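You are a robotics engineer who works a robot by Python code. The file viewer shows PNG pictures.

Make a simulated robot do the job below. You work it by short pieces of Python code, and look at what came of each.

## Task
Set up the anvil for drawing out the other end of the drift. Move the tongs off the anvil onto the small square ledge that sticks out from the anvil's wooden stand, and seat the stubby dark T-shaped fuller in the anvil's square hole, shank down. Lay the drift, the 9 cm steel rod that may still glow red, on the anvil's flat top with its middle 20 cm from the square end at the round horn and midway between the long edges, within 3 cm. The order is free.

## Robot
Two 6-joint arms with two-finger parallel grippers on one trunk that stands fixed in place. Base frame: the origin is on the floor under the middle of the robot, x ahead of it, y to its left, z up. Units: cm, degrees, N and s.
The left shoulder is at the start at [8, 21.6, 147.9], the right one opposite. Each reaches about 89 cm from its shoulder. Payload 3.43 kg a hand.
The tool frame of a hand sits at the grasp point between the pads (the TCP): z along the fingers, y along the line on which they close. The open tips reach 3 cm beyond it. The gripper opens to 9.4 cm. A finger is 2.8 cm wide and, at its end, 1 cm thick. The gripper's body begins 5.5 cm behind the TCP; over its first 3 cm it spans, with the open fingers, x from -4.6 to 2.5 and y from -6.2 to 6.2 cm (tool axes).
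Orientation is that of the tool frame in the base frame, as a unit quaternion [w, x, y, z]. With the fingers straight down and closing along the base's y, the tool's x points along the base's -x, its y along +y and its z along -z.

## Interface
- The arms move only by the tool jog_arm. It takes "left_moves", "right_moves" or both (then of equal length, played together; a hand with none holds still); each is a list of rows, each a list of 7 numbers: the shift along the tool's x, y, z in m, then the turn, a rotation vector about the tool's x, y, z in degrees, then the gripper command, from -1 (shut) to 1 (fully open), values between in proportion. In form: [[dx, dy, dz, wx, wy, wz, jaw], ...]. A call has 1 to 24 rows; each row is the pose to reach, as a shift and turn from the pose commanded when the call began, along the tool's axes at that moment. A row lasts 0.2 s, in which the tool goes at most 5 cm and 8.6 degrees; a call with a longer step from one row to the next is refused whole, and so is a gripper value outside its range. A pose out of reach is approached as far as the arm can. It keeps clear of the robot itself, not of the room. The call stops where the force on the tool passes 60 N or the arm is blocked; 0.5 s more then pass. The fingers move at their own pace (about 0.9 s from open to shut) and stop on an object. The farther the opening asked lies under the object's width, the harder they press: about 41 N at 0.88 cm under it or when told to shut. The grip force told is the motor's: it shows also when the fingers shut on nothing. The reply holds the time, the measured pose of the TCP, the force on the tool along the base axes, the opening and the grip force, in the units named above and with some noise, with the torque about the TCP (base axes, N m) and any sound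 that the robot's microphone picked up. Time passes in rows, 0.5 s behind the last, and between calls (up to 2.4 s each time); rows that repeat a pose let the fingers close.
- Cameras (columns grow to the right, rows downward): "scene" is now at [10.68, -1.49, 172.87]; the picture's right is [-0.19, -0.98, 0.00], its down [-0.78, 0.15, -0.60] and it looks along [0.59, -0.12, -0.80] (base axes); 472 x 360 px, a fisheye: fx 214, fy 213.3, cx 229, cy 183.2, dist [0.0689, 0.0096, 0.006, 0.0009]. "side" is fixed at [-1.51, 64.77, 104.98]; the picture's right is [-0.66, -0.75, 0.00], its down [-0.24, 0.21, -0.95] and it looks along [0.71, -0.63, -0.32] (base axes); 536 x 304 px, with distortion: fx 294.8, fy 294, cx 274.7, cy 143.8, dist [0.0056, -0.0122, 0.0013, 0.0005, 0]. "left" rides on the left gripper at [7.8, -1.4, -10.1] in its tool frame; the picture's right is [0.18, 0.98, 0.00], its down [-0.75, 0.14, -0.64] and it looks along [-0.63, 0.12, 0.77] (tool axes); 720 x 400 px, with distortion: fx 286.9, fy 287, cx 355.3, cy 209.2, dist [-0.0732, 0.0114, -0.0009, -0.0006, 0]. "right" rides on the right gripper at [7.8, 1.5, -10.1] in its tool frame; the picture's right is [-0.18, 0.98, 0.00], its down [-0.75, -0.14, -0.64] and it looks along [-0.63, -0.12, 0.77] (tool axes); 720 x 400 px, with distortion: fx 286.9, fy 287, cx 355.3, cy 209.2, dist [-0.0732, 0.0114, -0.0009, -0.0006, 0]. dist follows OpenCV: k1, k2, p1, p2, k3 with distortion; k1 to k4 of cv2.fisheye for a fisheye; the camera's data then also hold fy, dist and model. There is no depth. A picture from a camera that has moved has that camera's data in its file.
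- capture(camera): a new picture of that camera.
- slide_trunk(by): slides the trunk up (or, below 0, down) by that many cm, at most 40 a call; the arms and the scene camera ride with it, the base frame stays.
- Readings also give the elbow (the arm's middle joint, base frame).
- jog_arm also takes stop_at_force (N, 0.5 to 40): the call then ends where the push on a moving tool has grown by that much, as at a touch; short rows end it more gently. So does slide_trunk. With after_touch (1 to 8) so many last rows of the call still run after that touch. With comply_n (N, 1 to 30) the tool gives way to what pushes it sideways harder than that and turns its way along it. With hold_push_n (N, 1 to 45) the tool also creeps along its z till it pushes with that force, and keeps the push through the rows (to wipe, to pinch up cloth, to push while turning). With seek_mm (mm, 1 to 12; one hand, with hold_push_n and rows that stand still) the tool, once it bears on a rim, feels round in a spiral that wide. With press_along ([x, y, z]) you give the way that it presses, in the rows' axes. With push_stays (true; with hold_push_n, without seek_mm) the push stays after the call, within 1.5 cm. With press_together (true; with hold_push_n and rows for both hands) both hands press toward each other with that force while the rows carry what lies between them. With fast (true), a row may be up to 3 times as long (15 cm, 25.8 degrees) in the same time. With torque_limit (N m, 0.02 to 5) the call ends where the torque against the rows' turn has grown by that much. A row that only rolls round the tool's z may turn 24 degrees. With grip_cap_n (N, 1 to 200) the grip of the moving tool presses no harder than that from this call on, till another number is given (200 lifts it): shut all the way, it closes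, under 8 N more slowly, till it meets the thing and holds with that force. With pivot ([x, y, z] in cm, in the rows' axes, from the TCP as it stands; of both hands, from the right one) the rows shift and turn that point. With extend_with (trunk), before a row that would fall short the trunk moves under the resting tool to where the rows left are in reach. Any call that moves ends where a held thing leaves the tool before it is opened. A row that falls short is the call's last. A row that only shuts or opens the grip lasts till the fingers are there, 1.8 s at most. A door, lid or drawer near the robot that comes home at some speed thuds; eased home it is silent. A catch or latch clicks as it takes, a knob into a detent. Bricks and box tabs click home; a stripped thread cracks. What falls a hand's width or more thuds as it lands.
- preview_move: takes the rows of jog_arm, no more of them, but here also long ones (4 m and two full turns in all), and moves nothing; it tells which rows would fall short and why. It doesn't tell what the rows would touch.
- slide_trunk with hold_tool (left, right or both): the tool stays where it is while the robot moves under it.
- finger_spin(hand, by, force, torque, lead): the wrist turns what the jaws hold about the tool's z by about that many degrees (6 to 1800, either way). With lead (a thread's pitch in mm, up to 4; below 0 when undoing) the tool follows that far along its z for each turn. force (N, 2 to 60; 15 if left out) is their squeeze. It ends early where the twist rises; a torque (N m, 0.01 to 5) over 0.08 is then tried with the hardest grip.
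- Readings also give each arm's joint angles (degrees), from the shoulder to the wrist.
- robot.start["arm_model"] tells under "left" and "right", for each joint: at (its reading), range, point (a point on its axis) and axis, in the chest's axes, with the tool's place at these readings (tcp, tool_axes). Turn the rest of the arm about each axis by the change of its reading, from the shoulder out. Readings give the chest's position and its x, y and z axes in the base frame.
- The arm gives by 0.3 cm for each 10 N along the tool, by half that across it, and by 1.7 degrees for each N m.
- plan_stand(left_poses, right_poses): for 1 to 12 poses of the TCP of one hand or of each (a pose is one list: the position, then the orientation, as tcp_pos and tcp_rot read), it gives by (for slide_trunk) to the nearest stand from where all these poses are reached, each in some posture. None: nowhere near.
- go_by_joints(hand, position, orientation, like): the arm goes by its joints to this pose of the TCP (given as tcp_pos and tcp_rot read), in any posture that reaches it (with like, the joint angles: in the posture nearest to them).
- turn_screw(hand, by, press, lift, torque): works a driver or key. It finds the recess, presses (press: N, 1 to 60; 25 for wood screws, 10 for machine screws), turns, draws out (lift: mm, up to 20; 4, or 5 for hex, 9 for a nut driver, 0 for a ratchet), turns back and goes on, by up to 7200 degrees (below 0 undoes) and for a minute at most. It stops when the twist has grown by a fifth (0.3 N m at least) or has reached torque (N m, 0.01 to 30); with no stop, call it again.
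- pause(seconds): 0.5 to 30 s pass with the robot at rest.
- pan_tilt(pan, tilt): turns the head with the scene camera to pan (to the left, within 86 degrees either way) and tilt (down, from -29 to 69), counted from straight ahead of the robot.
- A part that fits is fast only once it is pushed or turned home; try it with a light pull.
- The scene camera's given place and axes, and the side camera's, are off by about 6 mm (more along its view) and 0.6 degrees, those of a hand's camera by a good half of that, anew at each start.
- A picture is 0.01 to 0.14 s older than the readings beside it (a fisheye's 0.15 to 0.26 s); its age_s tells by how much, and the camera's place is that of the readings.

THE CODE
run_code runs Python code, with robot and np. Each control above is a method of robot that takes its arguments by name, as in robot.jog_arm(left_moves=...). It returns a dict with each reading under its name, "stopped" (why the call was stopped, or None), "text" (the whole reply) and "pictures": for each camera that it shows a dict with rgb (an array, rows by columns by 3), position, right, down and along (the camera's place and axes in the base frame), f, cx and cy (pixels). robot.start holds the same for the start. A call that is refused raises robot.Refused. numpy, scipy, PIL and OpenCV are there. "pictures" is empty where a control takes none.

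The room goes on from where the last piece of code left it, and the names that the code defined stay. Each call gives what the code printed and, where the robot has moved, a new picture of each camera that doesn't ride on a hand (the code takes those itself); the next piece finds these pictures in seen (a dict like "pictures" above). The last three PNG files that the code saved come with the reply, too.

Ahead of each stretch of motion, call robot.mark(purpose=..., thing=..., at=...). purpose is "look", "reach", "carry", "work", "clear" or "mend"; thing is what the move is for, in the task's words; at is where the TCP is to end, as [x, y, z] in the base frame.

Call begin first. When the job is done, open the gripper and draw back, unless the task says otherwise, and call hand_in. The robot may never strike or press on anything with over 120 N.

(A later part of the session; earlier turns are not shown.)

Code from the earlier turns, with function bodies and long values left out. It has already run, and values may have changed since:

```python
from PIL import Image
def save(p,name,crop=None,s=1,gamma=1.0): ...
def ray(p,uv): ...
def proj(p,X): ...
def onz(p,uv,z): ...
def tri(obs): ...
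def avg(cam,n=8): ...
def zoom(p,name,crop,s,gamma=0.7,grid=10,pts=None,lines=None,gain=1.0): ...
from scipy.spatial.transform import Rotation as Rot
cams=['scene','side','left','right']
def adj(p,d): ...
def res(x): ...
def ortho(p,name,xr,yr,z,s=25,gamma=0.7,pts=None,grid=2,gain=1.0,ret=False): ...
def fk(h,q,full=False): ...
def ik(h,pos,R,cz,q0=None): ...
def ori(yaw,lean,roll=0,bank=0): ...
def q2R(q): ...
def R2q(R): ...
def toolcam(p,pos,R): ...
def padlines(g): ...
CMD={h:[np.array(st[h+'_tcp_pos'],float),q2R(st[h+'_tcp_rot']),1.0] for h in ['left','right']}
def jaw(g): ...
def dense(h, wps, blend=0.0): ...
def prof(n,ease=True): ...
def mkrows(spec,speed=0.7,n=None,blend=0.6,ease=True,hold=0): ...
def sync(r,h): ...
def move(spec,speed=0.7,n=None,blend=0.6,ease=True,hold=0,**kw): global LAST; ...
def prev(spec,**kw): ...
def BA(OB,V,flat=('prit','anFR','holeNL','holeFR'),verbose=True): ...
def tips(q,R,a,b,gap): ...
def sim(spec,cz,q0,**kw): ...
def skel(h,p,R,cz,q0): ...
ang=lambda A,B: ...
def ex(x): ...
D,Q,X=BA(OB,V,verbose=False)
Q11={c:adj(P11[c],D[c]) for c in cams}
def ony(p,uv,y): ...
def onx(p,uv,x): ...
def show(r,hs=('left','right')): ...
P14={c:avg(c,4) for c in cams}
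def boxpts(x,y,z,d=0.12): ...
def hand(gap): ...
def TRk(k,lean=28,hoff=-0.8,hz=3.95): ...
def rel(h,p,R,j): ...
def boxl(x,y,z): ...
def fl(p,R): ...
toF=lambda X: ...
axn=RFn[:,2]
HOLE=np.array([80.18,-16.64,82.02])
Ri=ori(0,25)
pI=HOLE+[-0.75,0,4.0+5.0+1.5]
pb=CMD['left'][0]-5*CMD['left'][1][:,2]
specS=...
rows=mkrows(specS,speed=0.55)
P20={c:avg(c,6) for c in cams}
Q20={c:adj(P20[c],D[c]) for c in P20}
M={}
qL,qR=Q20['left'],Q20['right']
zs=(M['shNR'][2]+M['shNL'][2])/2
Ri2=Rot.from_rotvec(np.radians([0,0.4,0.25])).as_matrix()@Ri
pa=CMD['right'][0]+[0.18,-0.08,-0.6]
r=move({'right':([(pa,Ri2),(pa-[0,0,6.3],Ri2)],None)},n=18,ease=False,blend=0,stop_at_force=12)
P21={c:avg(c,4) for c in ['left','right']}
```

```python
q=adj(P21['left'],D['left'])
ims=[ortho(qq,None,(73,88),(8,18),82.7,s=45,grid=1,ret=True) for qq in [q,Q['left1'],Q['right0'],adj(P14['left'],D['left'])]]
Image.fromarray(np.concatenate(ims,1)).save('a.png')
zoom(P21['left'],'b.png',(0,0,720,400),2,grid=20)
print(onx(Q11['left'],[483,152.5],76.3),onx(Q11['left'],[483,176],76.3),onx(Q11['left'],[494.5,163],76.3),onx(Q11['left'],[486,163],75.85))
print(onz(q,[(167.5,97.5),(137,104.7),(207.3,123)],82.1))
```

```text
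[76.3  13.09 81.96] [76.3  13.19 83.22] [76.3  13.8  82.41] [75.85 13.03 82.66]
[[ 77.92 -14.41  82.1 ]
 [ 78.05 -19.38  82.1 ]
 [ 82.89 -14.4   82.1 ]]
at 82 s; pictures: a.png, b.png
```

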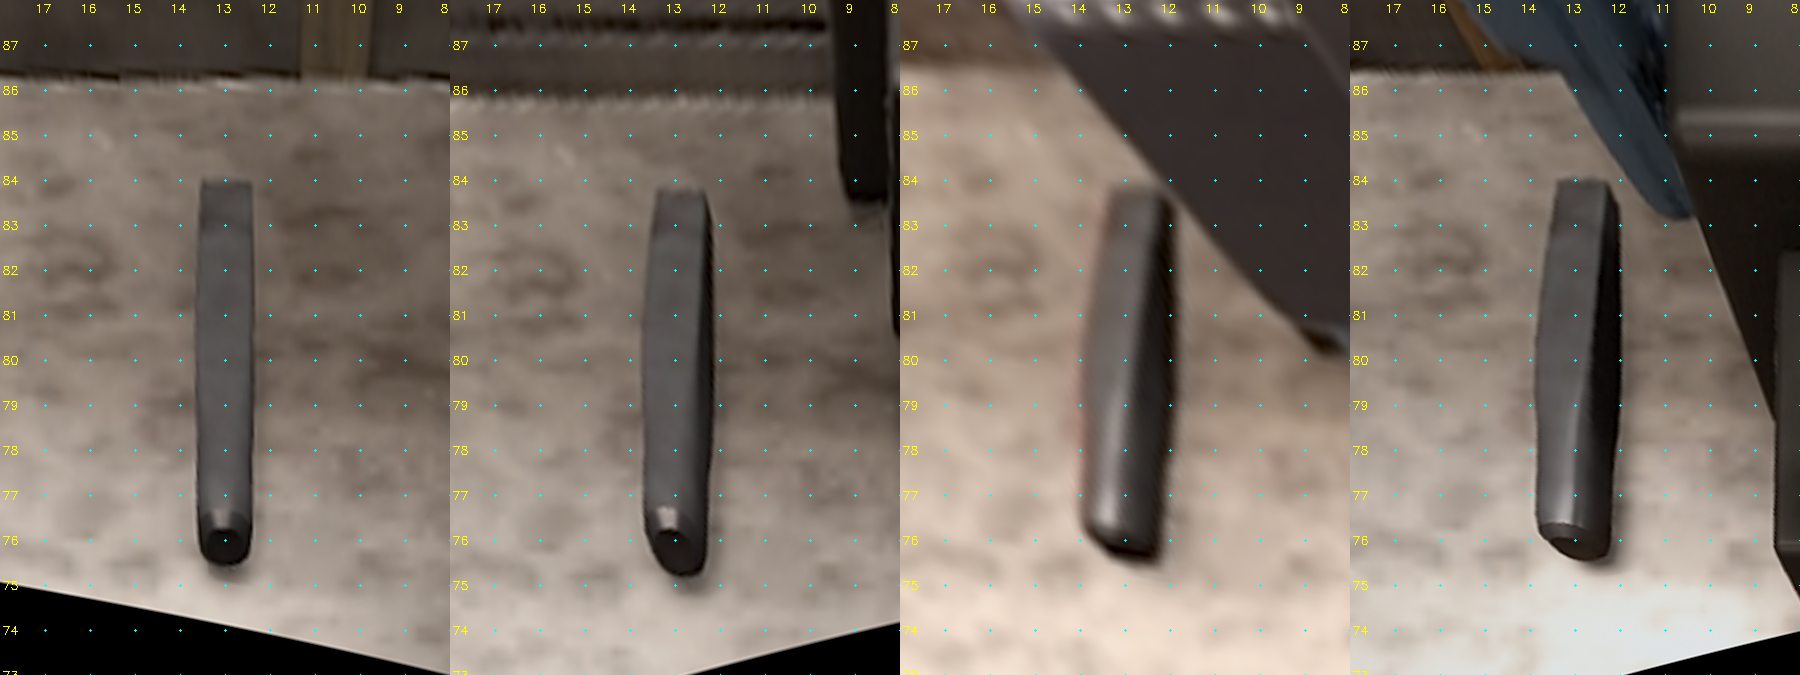

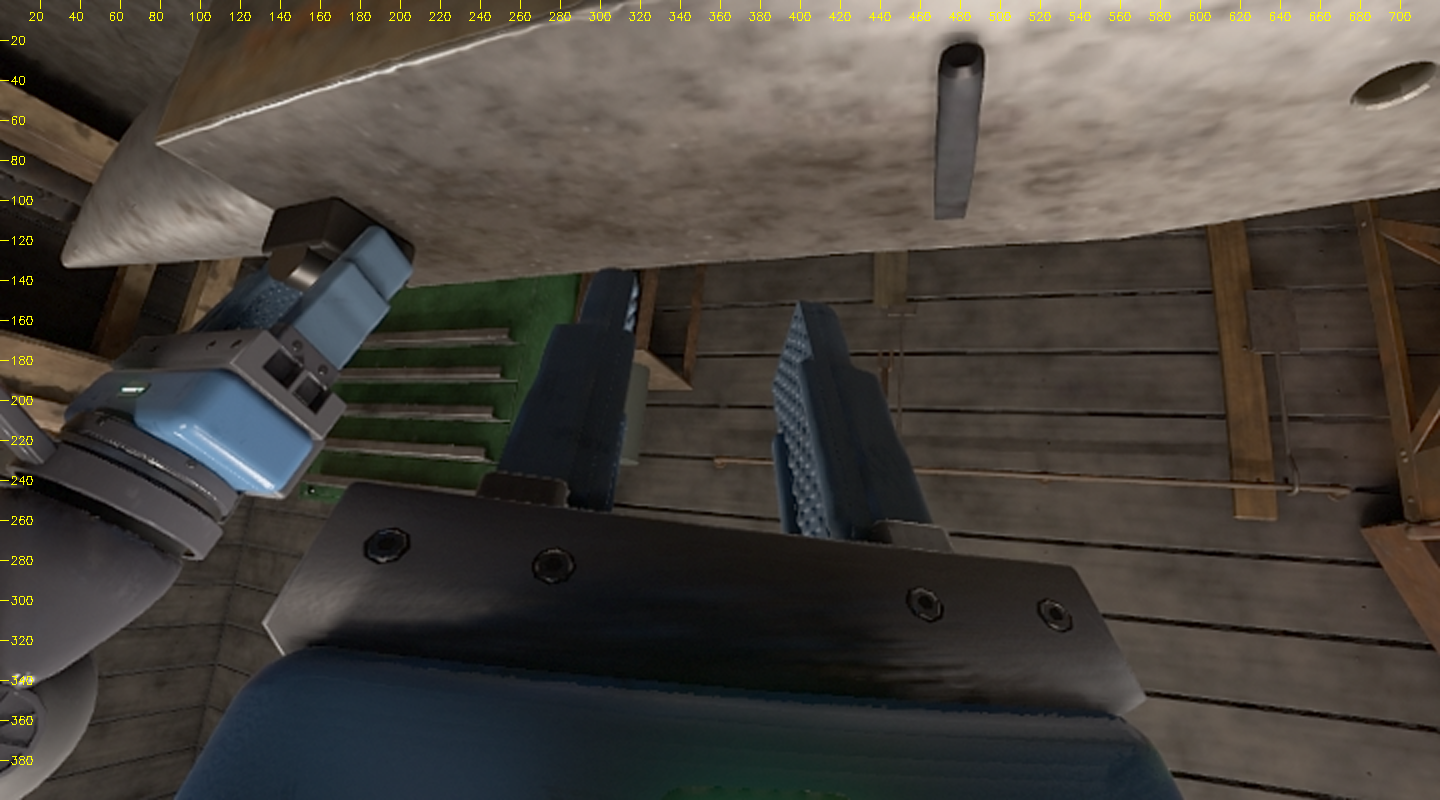

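```python
robot.mark(purpose='clear',thing='fuller',at=[64,-21,99])
r=move({'right':([(CMD['right'][0]+[0,0,0.3],CMD['right'][1])],jaw(7.6))},n=1,hold=2)
Rd=ori(0,33); pd_=np.array([79.25,12.95,85.42])
robot.mark(purpose='reach',thing='drift',at=pd_.tolist())
pr=CMD['right'][0].copy()
r=move({'right':([(pr+[-1.2,0,5],CMD['right'][1]),([64,-21,99],ori(14,38))],None),'left':([(pd_+[-0.6,0,3],Rd),(pd_,Rd)],None)},speed=0.5); r22=r
P22={c:avg(c,4) for c in cams}
zoom(P22['left'],'a.png',(250,40,470,240),4,gamma=0.6,grid=10)
zoom(P22['right'],'b.png',(220,0,720,220),3,gamma=0.6,grid=20)
```

```text
t 83.5 stopped None chest [0.05, -0.07, 120.22]
right [79.77, -16.77, 86.19] err [ 0.16 -0.05  0.27] [-0.   -0.22 -0.25] F [-0.4, -0.2, 1.0] mean [0.31, -0.17, -0.01] T [0.03, -0.01, -0.01] gap 7.59 grip 0.1 q [-4.4, 53.6, 0.0, 48.4, -1.9, -77.2, 4.4]
t 86.8 stopped None chest [0.04, -0.07, 120.22]
right [63.98, -21.05, 99.09] err [-0.02 -0.05  0.09] [-0.07 -0.23 -0.3 ] F [0.2, 0.7, 0.3] mean None T [0.03, -0.02, -0.02] gap 7.59 grip 0.0 q [3.1, 32.0, 0.0, 112.5, 10.7, -107.2, -10.2]
left [79.28, 12.98, 85.44] err [0.03 0.03 0.02] [-0.23 -0.24 -0.43] F [-0.5, -0.7, -0.7] mean None T [0.0, -0.01, -0.01] gap 3.96 grip 0.1 q [-8.1, 46.8, 0.0, 58.0, -4.4, -71.8, 8.0]
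at 87 s; pictures: scene, side, a.png, b.png
```

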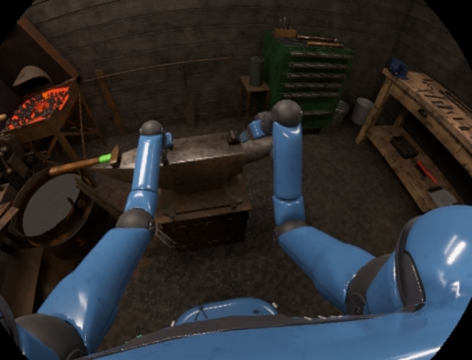

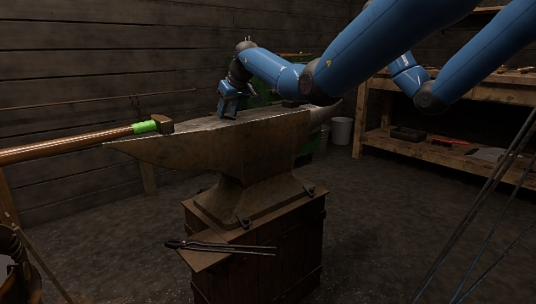

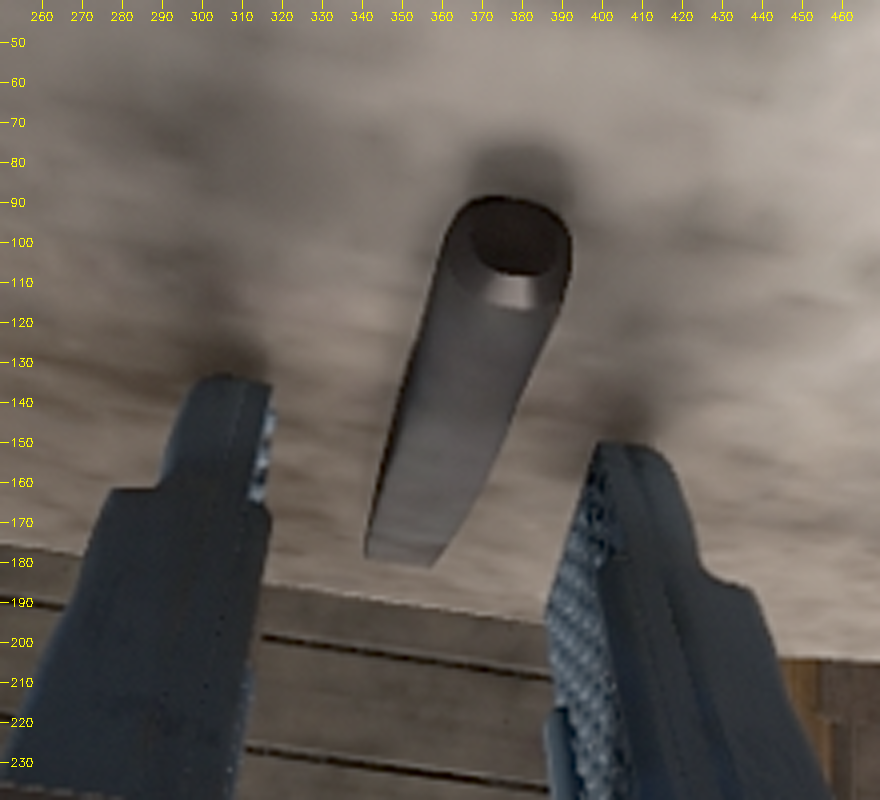

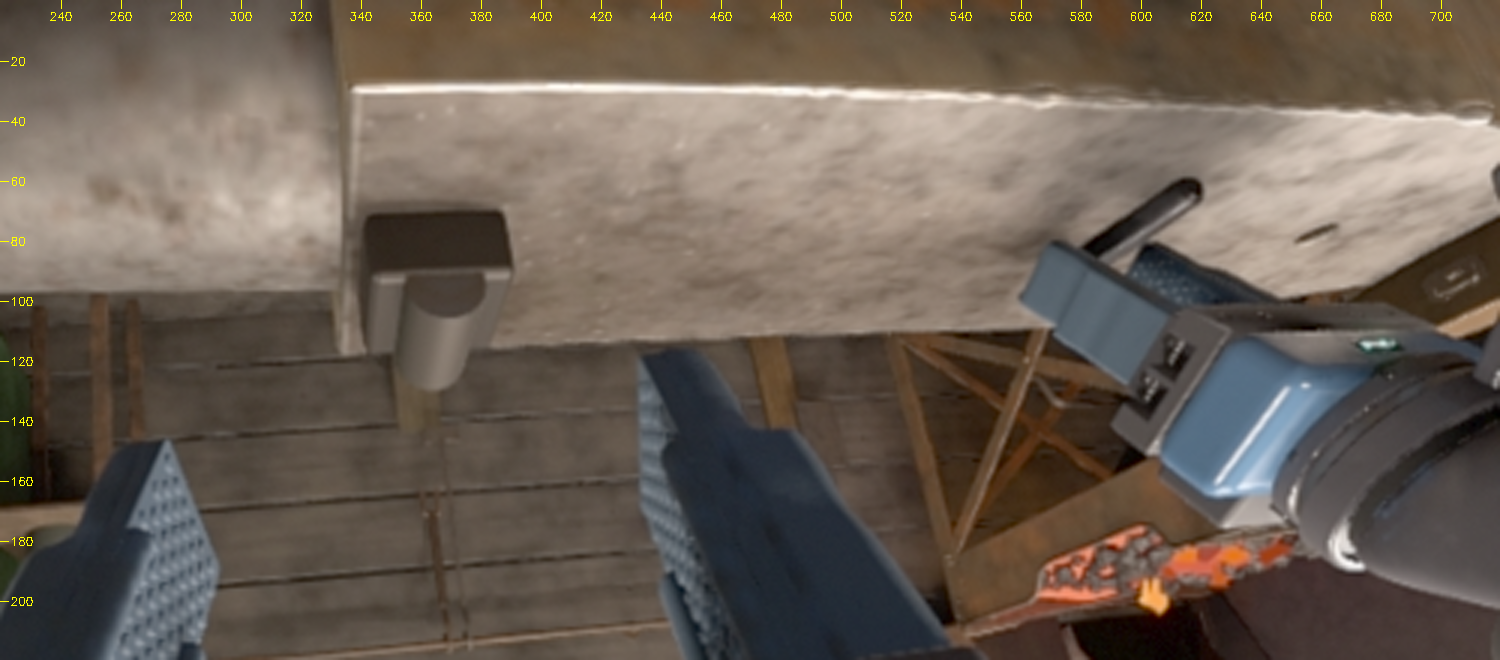

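```python
pg=pd_+[0,0.18,-0.03]
pt=np.array([pg[0]-0.08,0.3,pg[2]]); print(ik('left',pt,Rd,120.2,r22['left_joint angles']))
r=move({'left':([(pg,Rd)],-1.0)},n=1,hold=4)
p=avg('left',4); zoom(p,'a.png',(250,40,470,240),3,gamma=0.6,grid=10)
assert 0.9<r['left_finger_gap']<1.6
robot.mark(purpose='carry',thing='drift',at=pt.tolist())
r=move({'left':([(pg+[0,-0.7,2.5],Rd),(pt+[0,0.7,2.5],Rd),(pt+[0,0,0.7],Rd)],None)},speed=0.4,blend=0.4)
p=avg('left',4); zoom(p,'b.png',(250,40,470,240),3,gamma=0.6,grid=10)
p=avg('right',4); zoom(p,'c.png',(320,0,720,220),3,gamma=0.6,grid=20)
```

```text
(array([-19.5 ,  54.74,   0.  ,  42.33, -11.46, -66.06,  21.25]), 1.891102352285924e-14)
t 87.9 stopped None chest [0.04, -0.07, 120.22]
left [79.26, 13.1, 85.55] err [ 0.01 -0.03  0.16] [-0.18 -0.24  0.19] F [0.5, -0.1, 0.2] mean [0.26, 0.12, 0.05] T [0.03, 0.03, 0.02] gap 1.17 grip 41.3 q [-8.1, 46.9, 0.0, 58.0, -4.6, -71.8, 8.4]
t 90.6 stopped None chest [0.04, -0.08, 120.22]
left [79.09, 0.46, 86.02] err [-0.08  0.16 -0.07] [-0.18 -0.24  0.19] F [-0.2, 0.1, -0.8] mean None T [0.0, 0.0, -0.01] gap 1.17 grip 41.0 q [-19.5, 54.3, 0.0, 44.3, -11.5, -67.3, 21.2]
at 91 s; pictures: scene, side, a.png, b.png, c.png
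```

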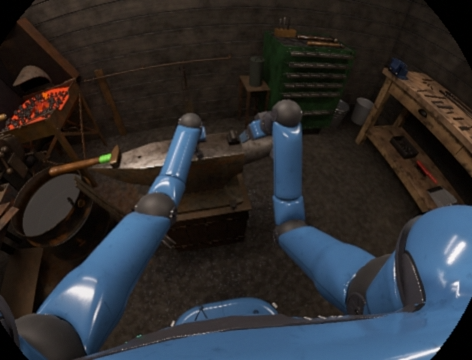

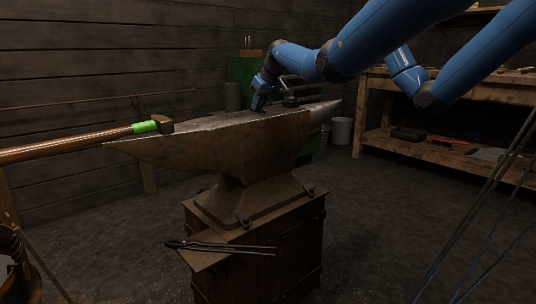

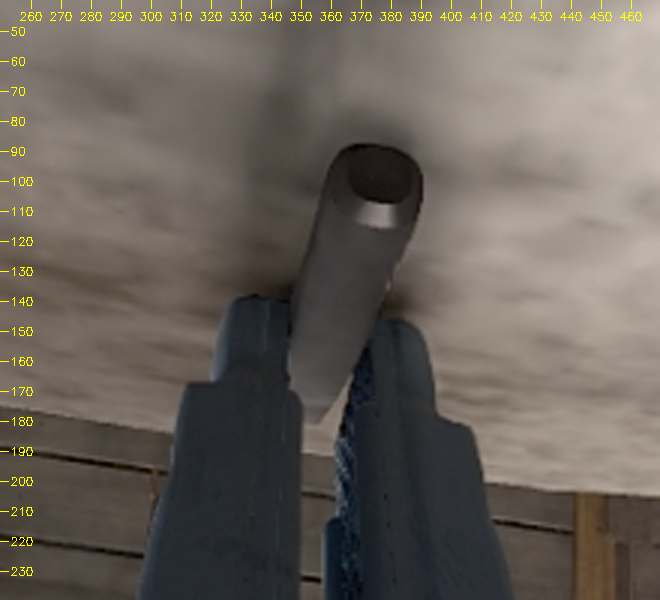

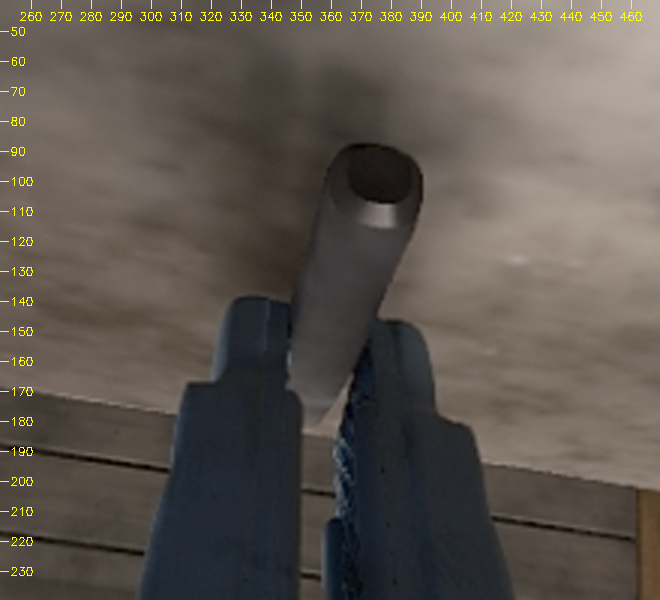

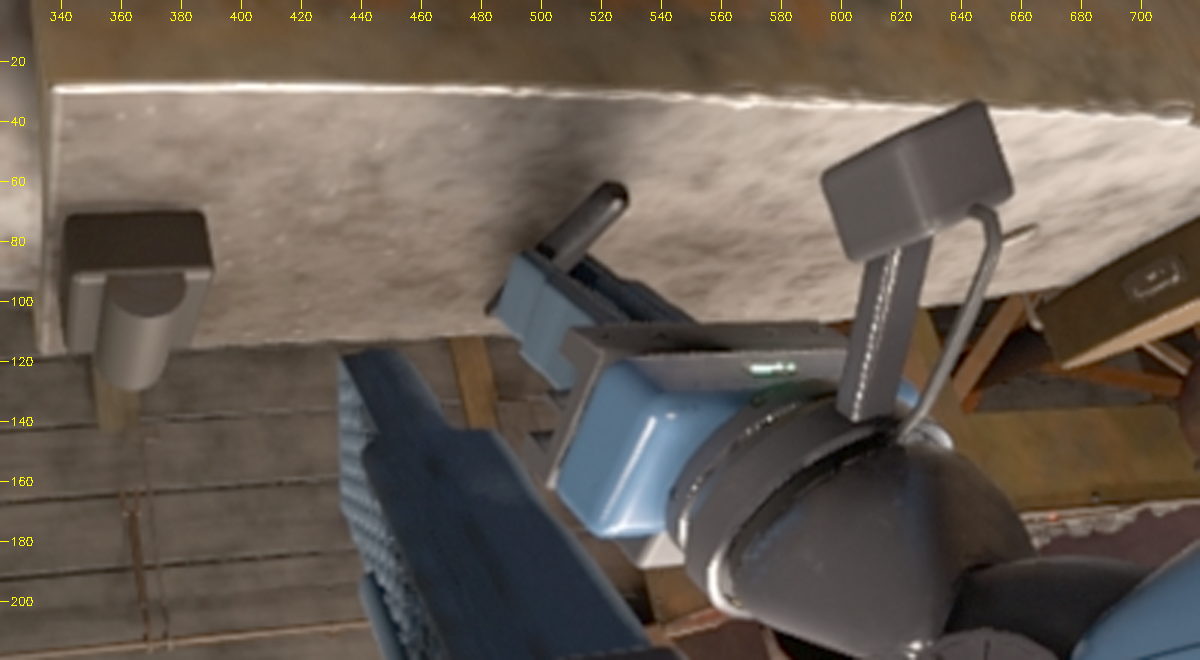

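```python
r=move({'left':([(pt+[0,-0.1,-0.06],Rd)],None)},n=3,ease=False,stop_at_force=4)
robot.mark(purpose='clear',thing='drift',at=[63,10,99])
pl=CMD['left'][0].copy()
rows=[[0,0,0,0,0,0,jaw(4.5)]]*2+mkrows({'left':([(pl+[-1,0,5],Rd),([63,10,99],ori(-15,38))],jaw(4.5))},speed=0.55)['left_moves']
for row in rows[6:]: row[6]=1.0
r=robot.jog_arm(left_moves=rows); CMD['left']=[np.array([63,10,99.]),ori(-15,38),1.0]; show(r)
P23={c:avg(c,4) for c in cams}; Q23={c:adj(P23[c],D[c]) for c in cams}
Image.fromarray(np.concatenate([ortho(Q23[c],None,(70,90),(-24,16),82.6,s=28,ret=True,pts=[(79.82,0.2)]) for c in ['left','right']],0)).save('a.png')
zoom(P23['left'],'b.png',(0,0,720,400),2,grid=20)
zoom(P23['side'],'c.png',(0,60,380,300),3.6,gamma=0.6,grid=20)
```

```text
t 91.5 stopped None chest [-0.08, 0.02, 120.24]
left [79.24, 0.27, 85.51] err [0.07 0.07 0.18] [-0.25 -0.35  0.04] F [-1.3, 0.4, 2.3] mean None T [0.0, 0.02, -0.03] gap 1.17 grip 41.0 q [-19.6, 54.7, 0.0, 42.6, -11.7, -65.8, 21.6]
t 95.1 stopped None chest [-0.03, 0.01, 120.23]
left [63.0, 9.88, 98.95] err [ 0.   -0.12 -0.05] [-0.15 -0.02 -0.12] F [-0.2, 0.1, -0.6] mean None T [0.01, -0.01, -0.02] gap 9.42 grip 0.1 q [-10.9, 31.7, 0.0, 113.0, 2.9, -106.8, -2.5]
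right [63.98, -21.06, 99.09] err [-0.02 -0.06  0.09] [-0.07 -0.23 -0.3 ] F [-0.4, -0.3, -0.4] mean None T [0.0, -0.01, -0.01] gap 7.59 grip 0.1 q [3.1, 32.0, 0.0, 112.5, 10.7, -107.1, -10.2]
at 95 s; pictures: scene, side, a.png, b.png, c.png
```

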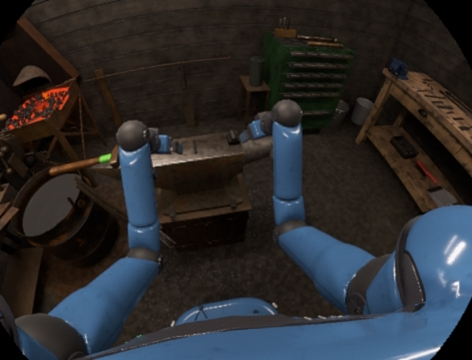

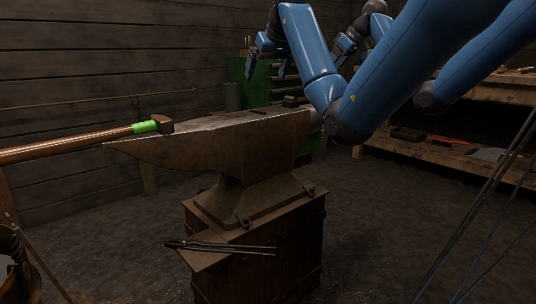

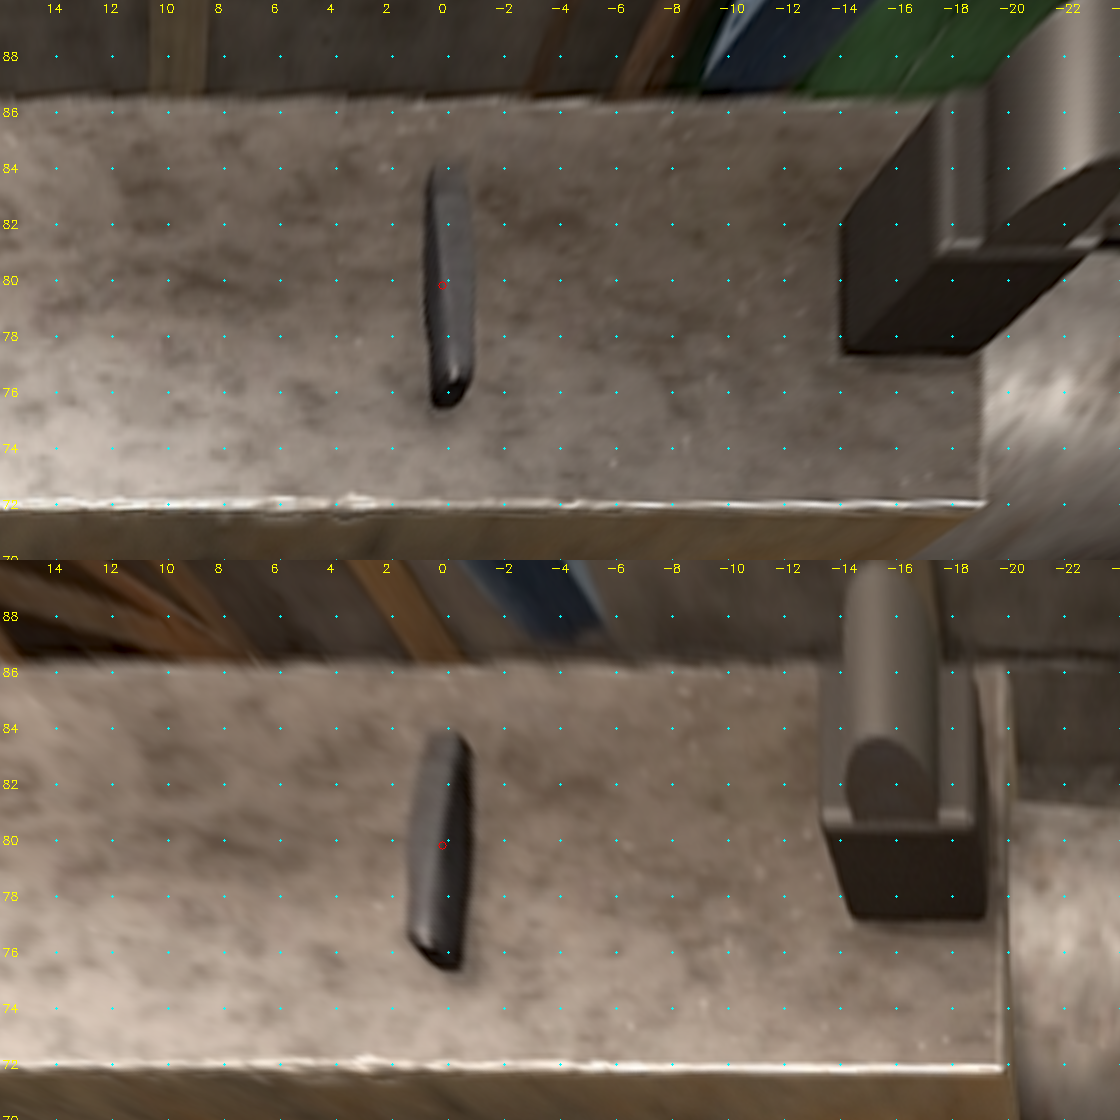

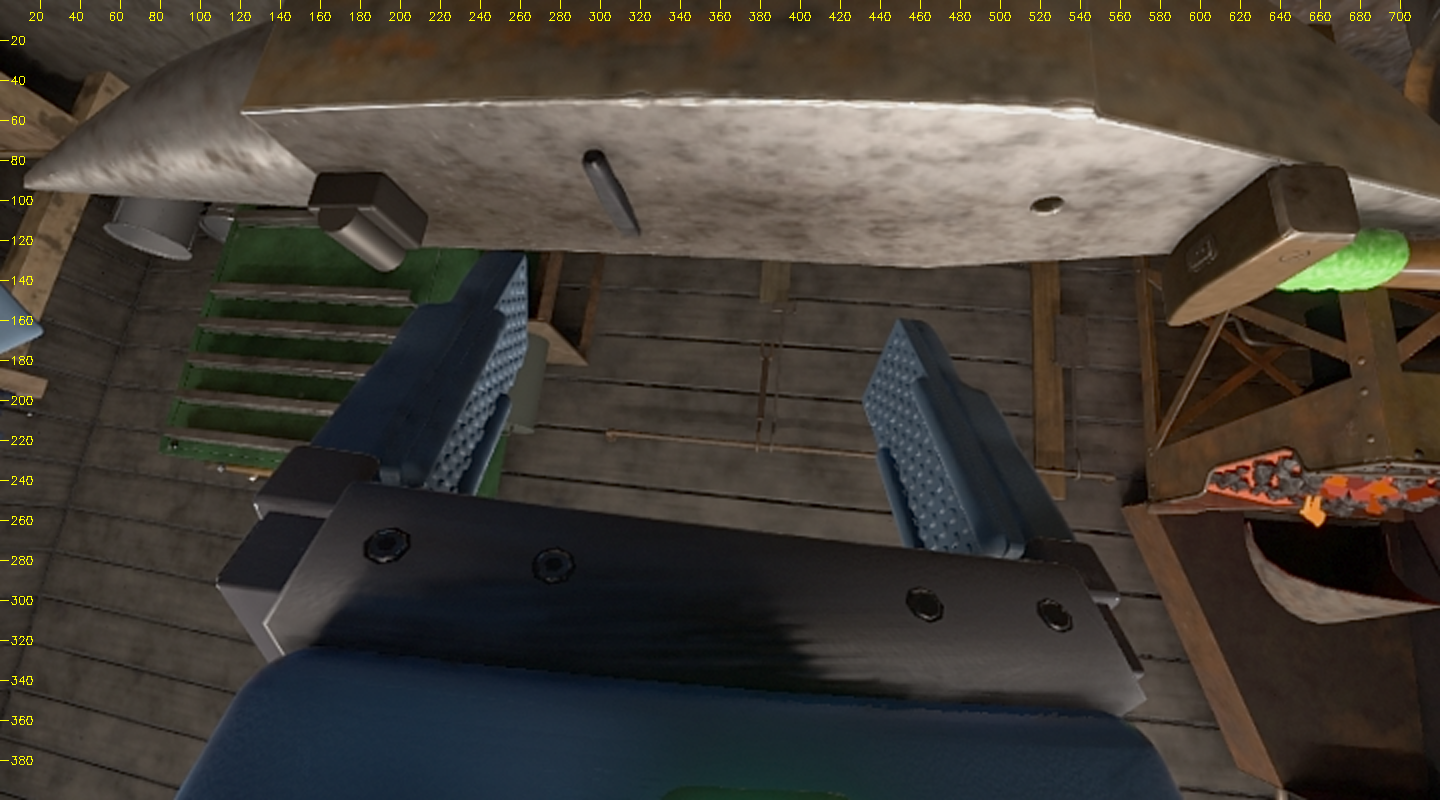

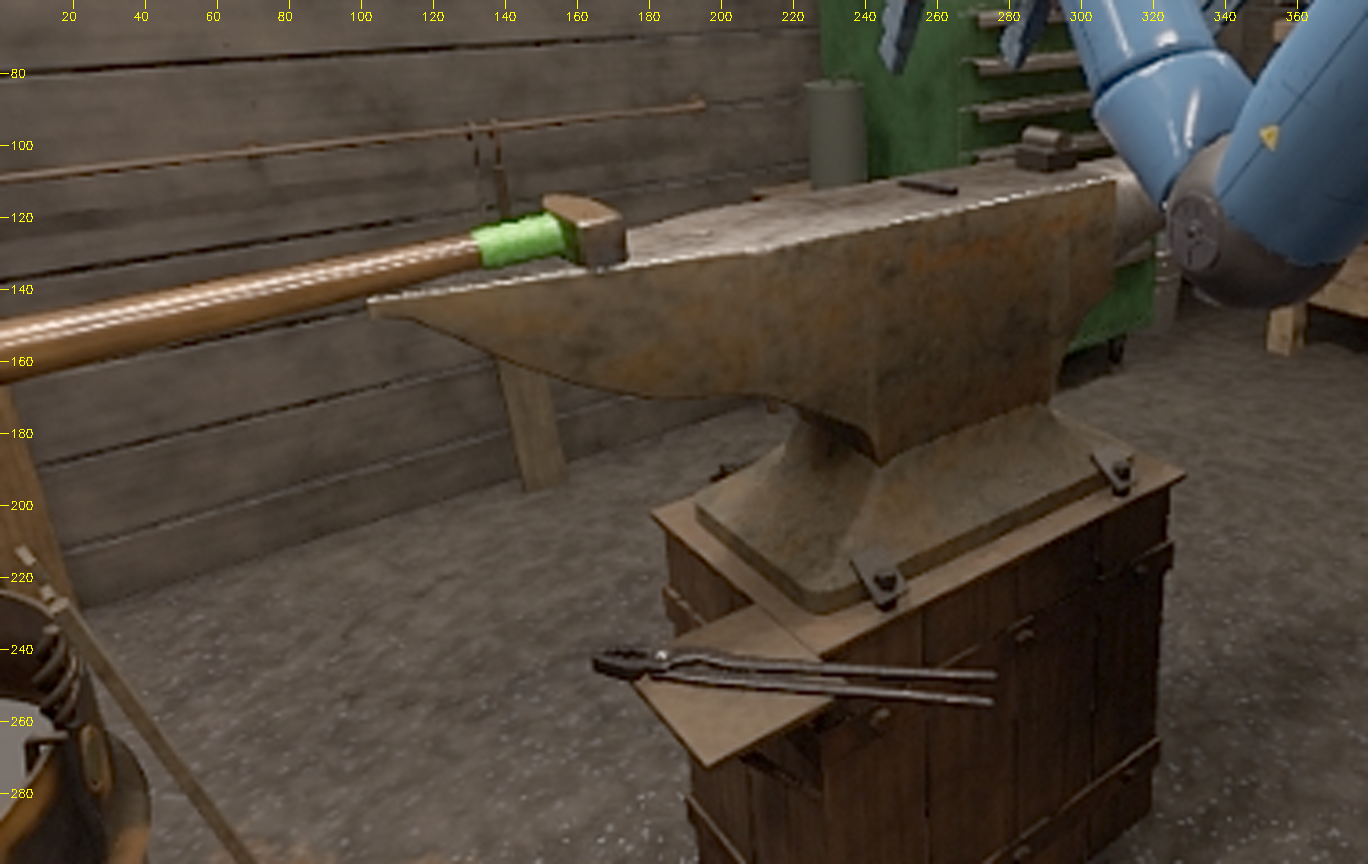

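Request:
hand_in()

```text
Handed in.
```

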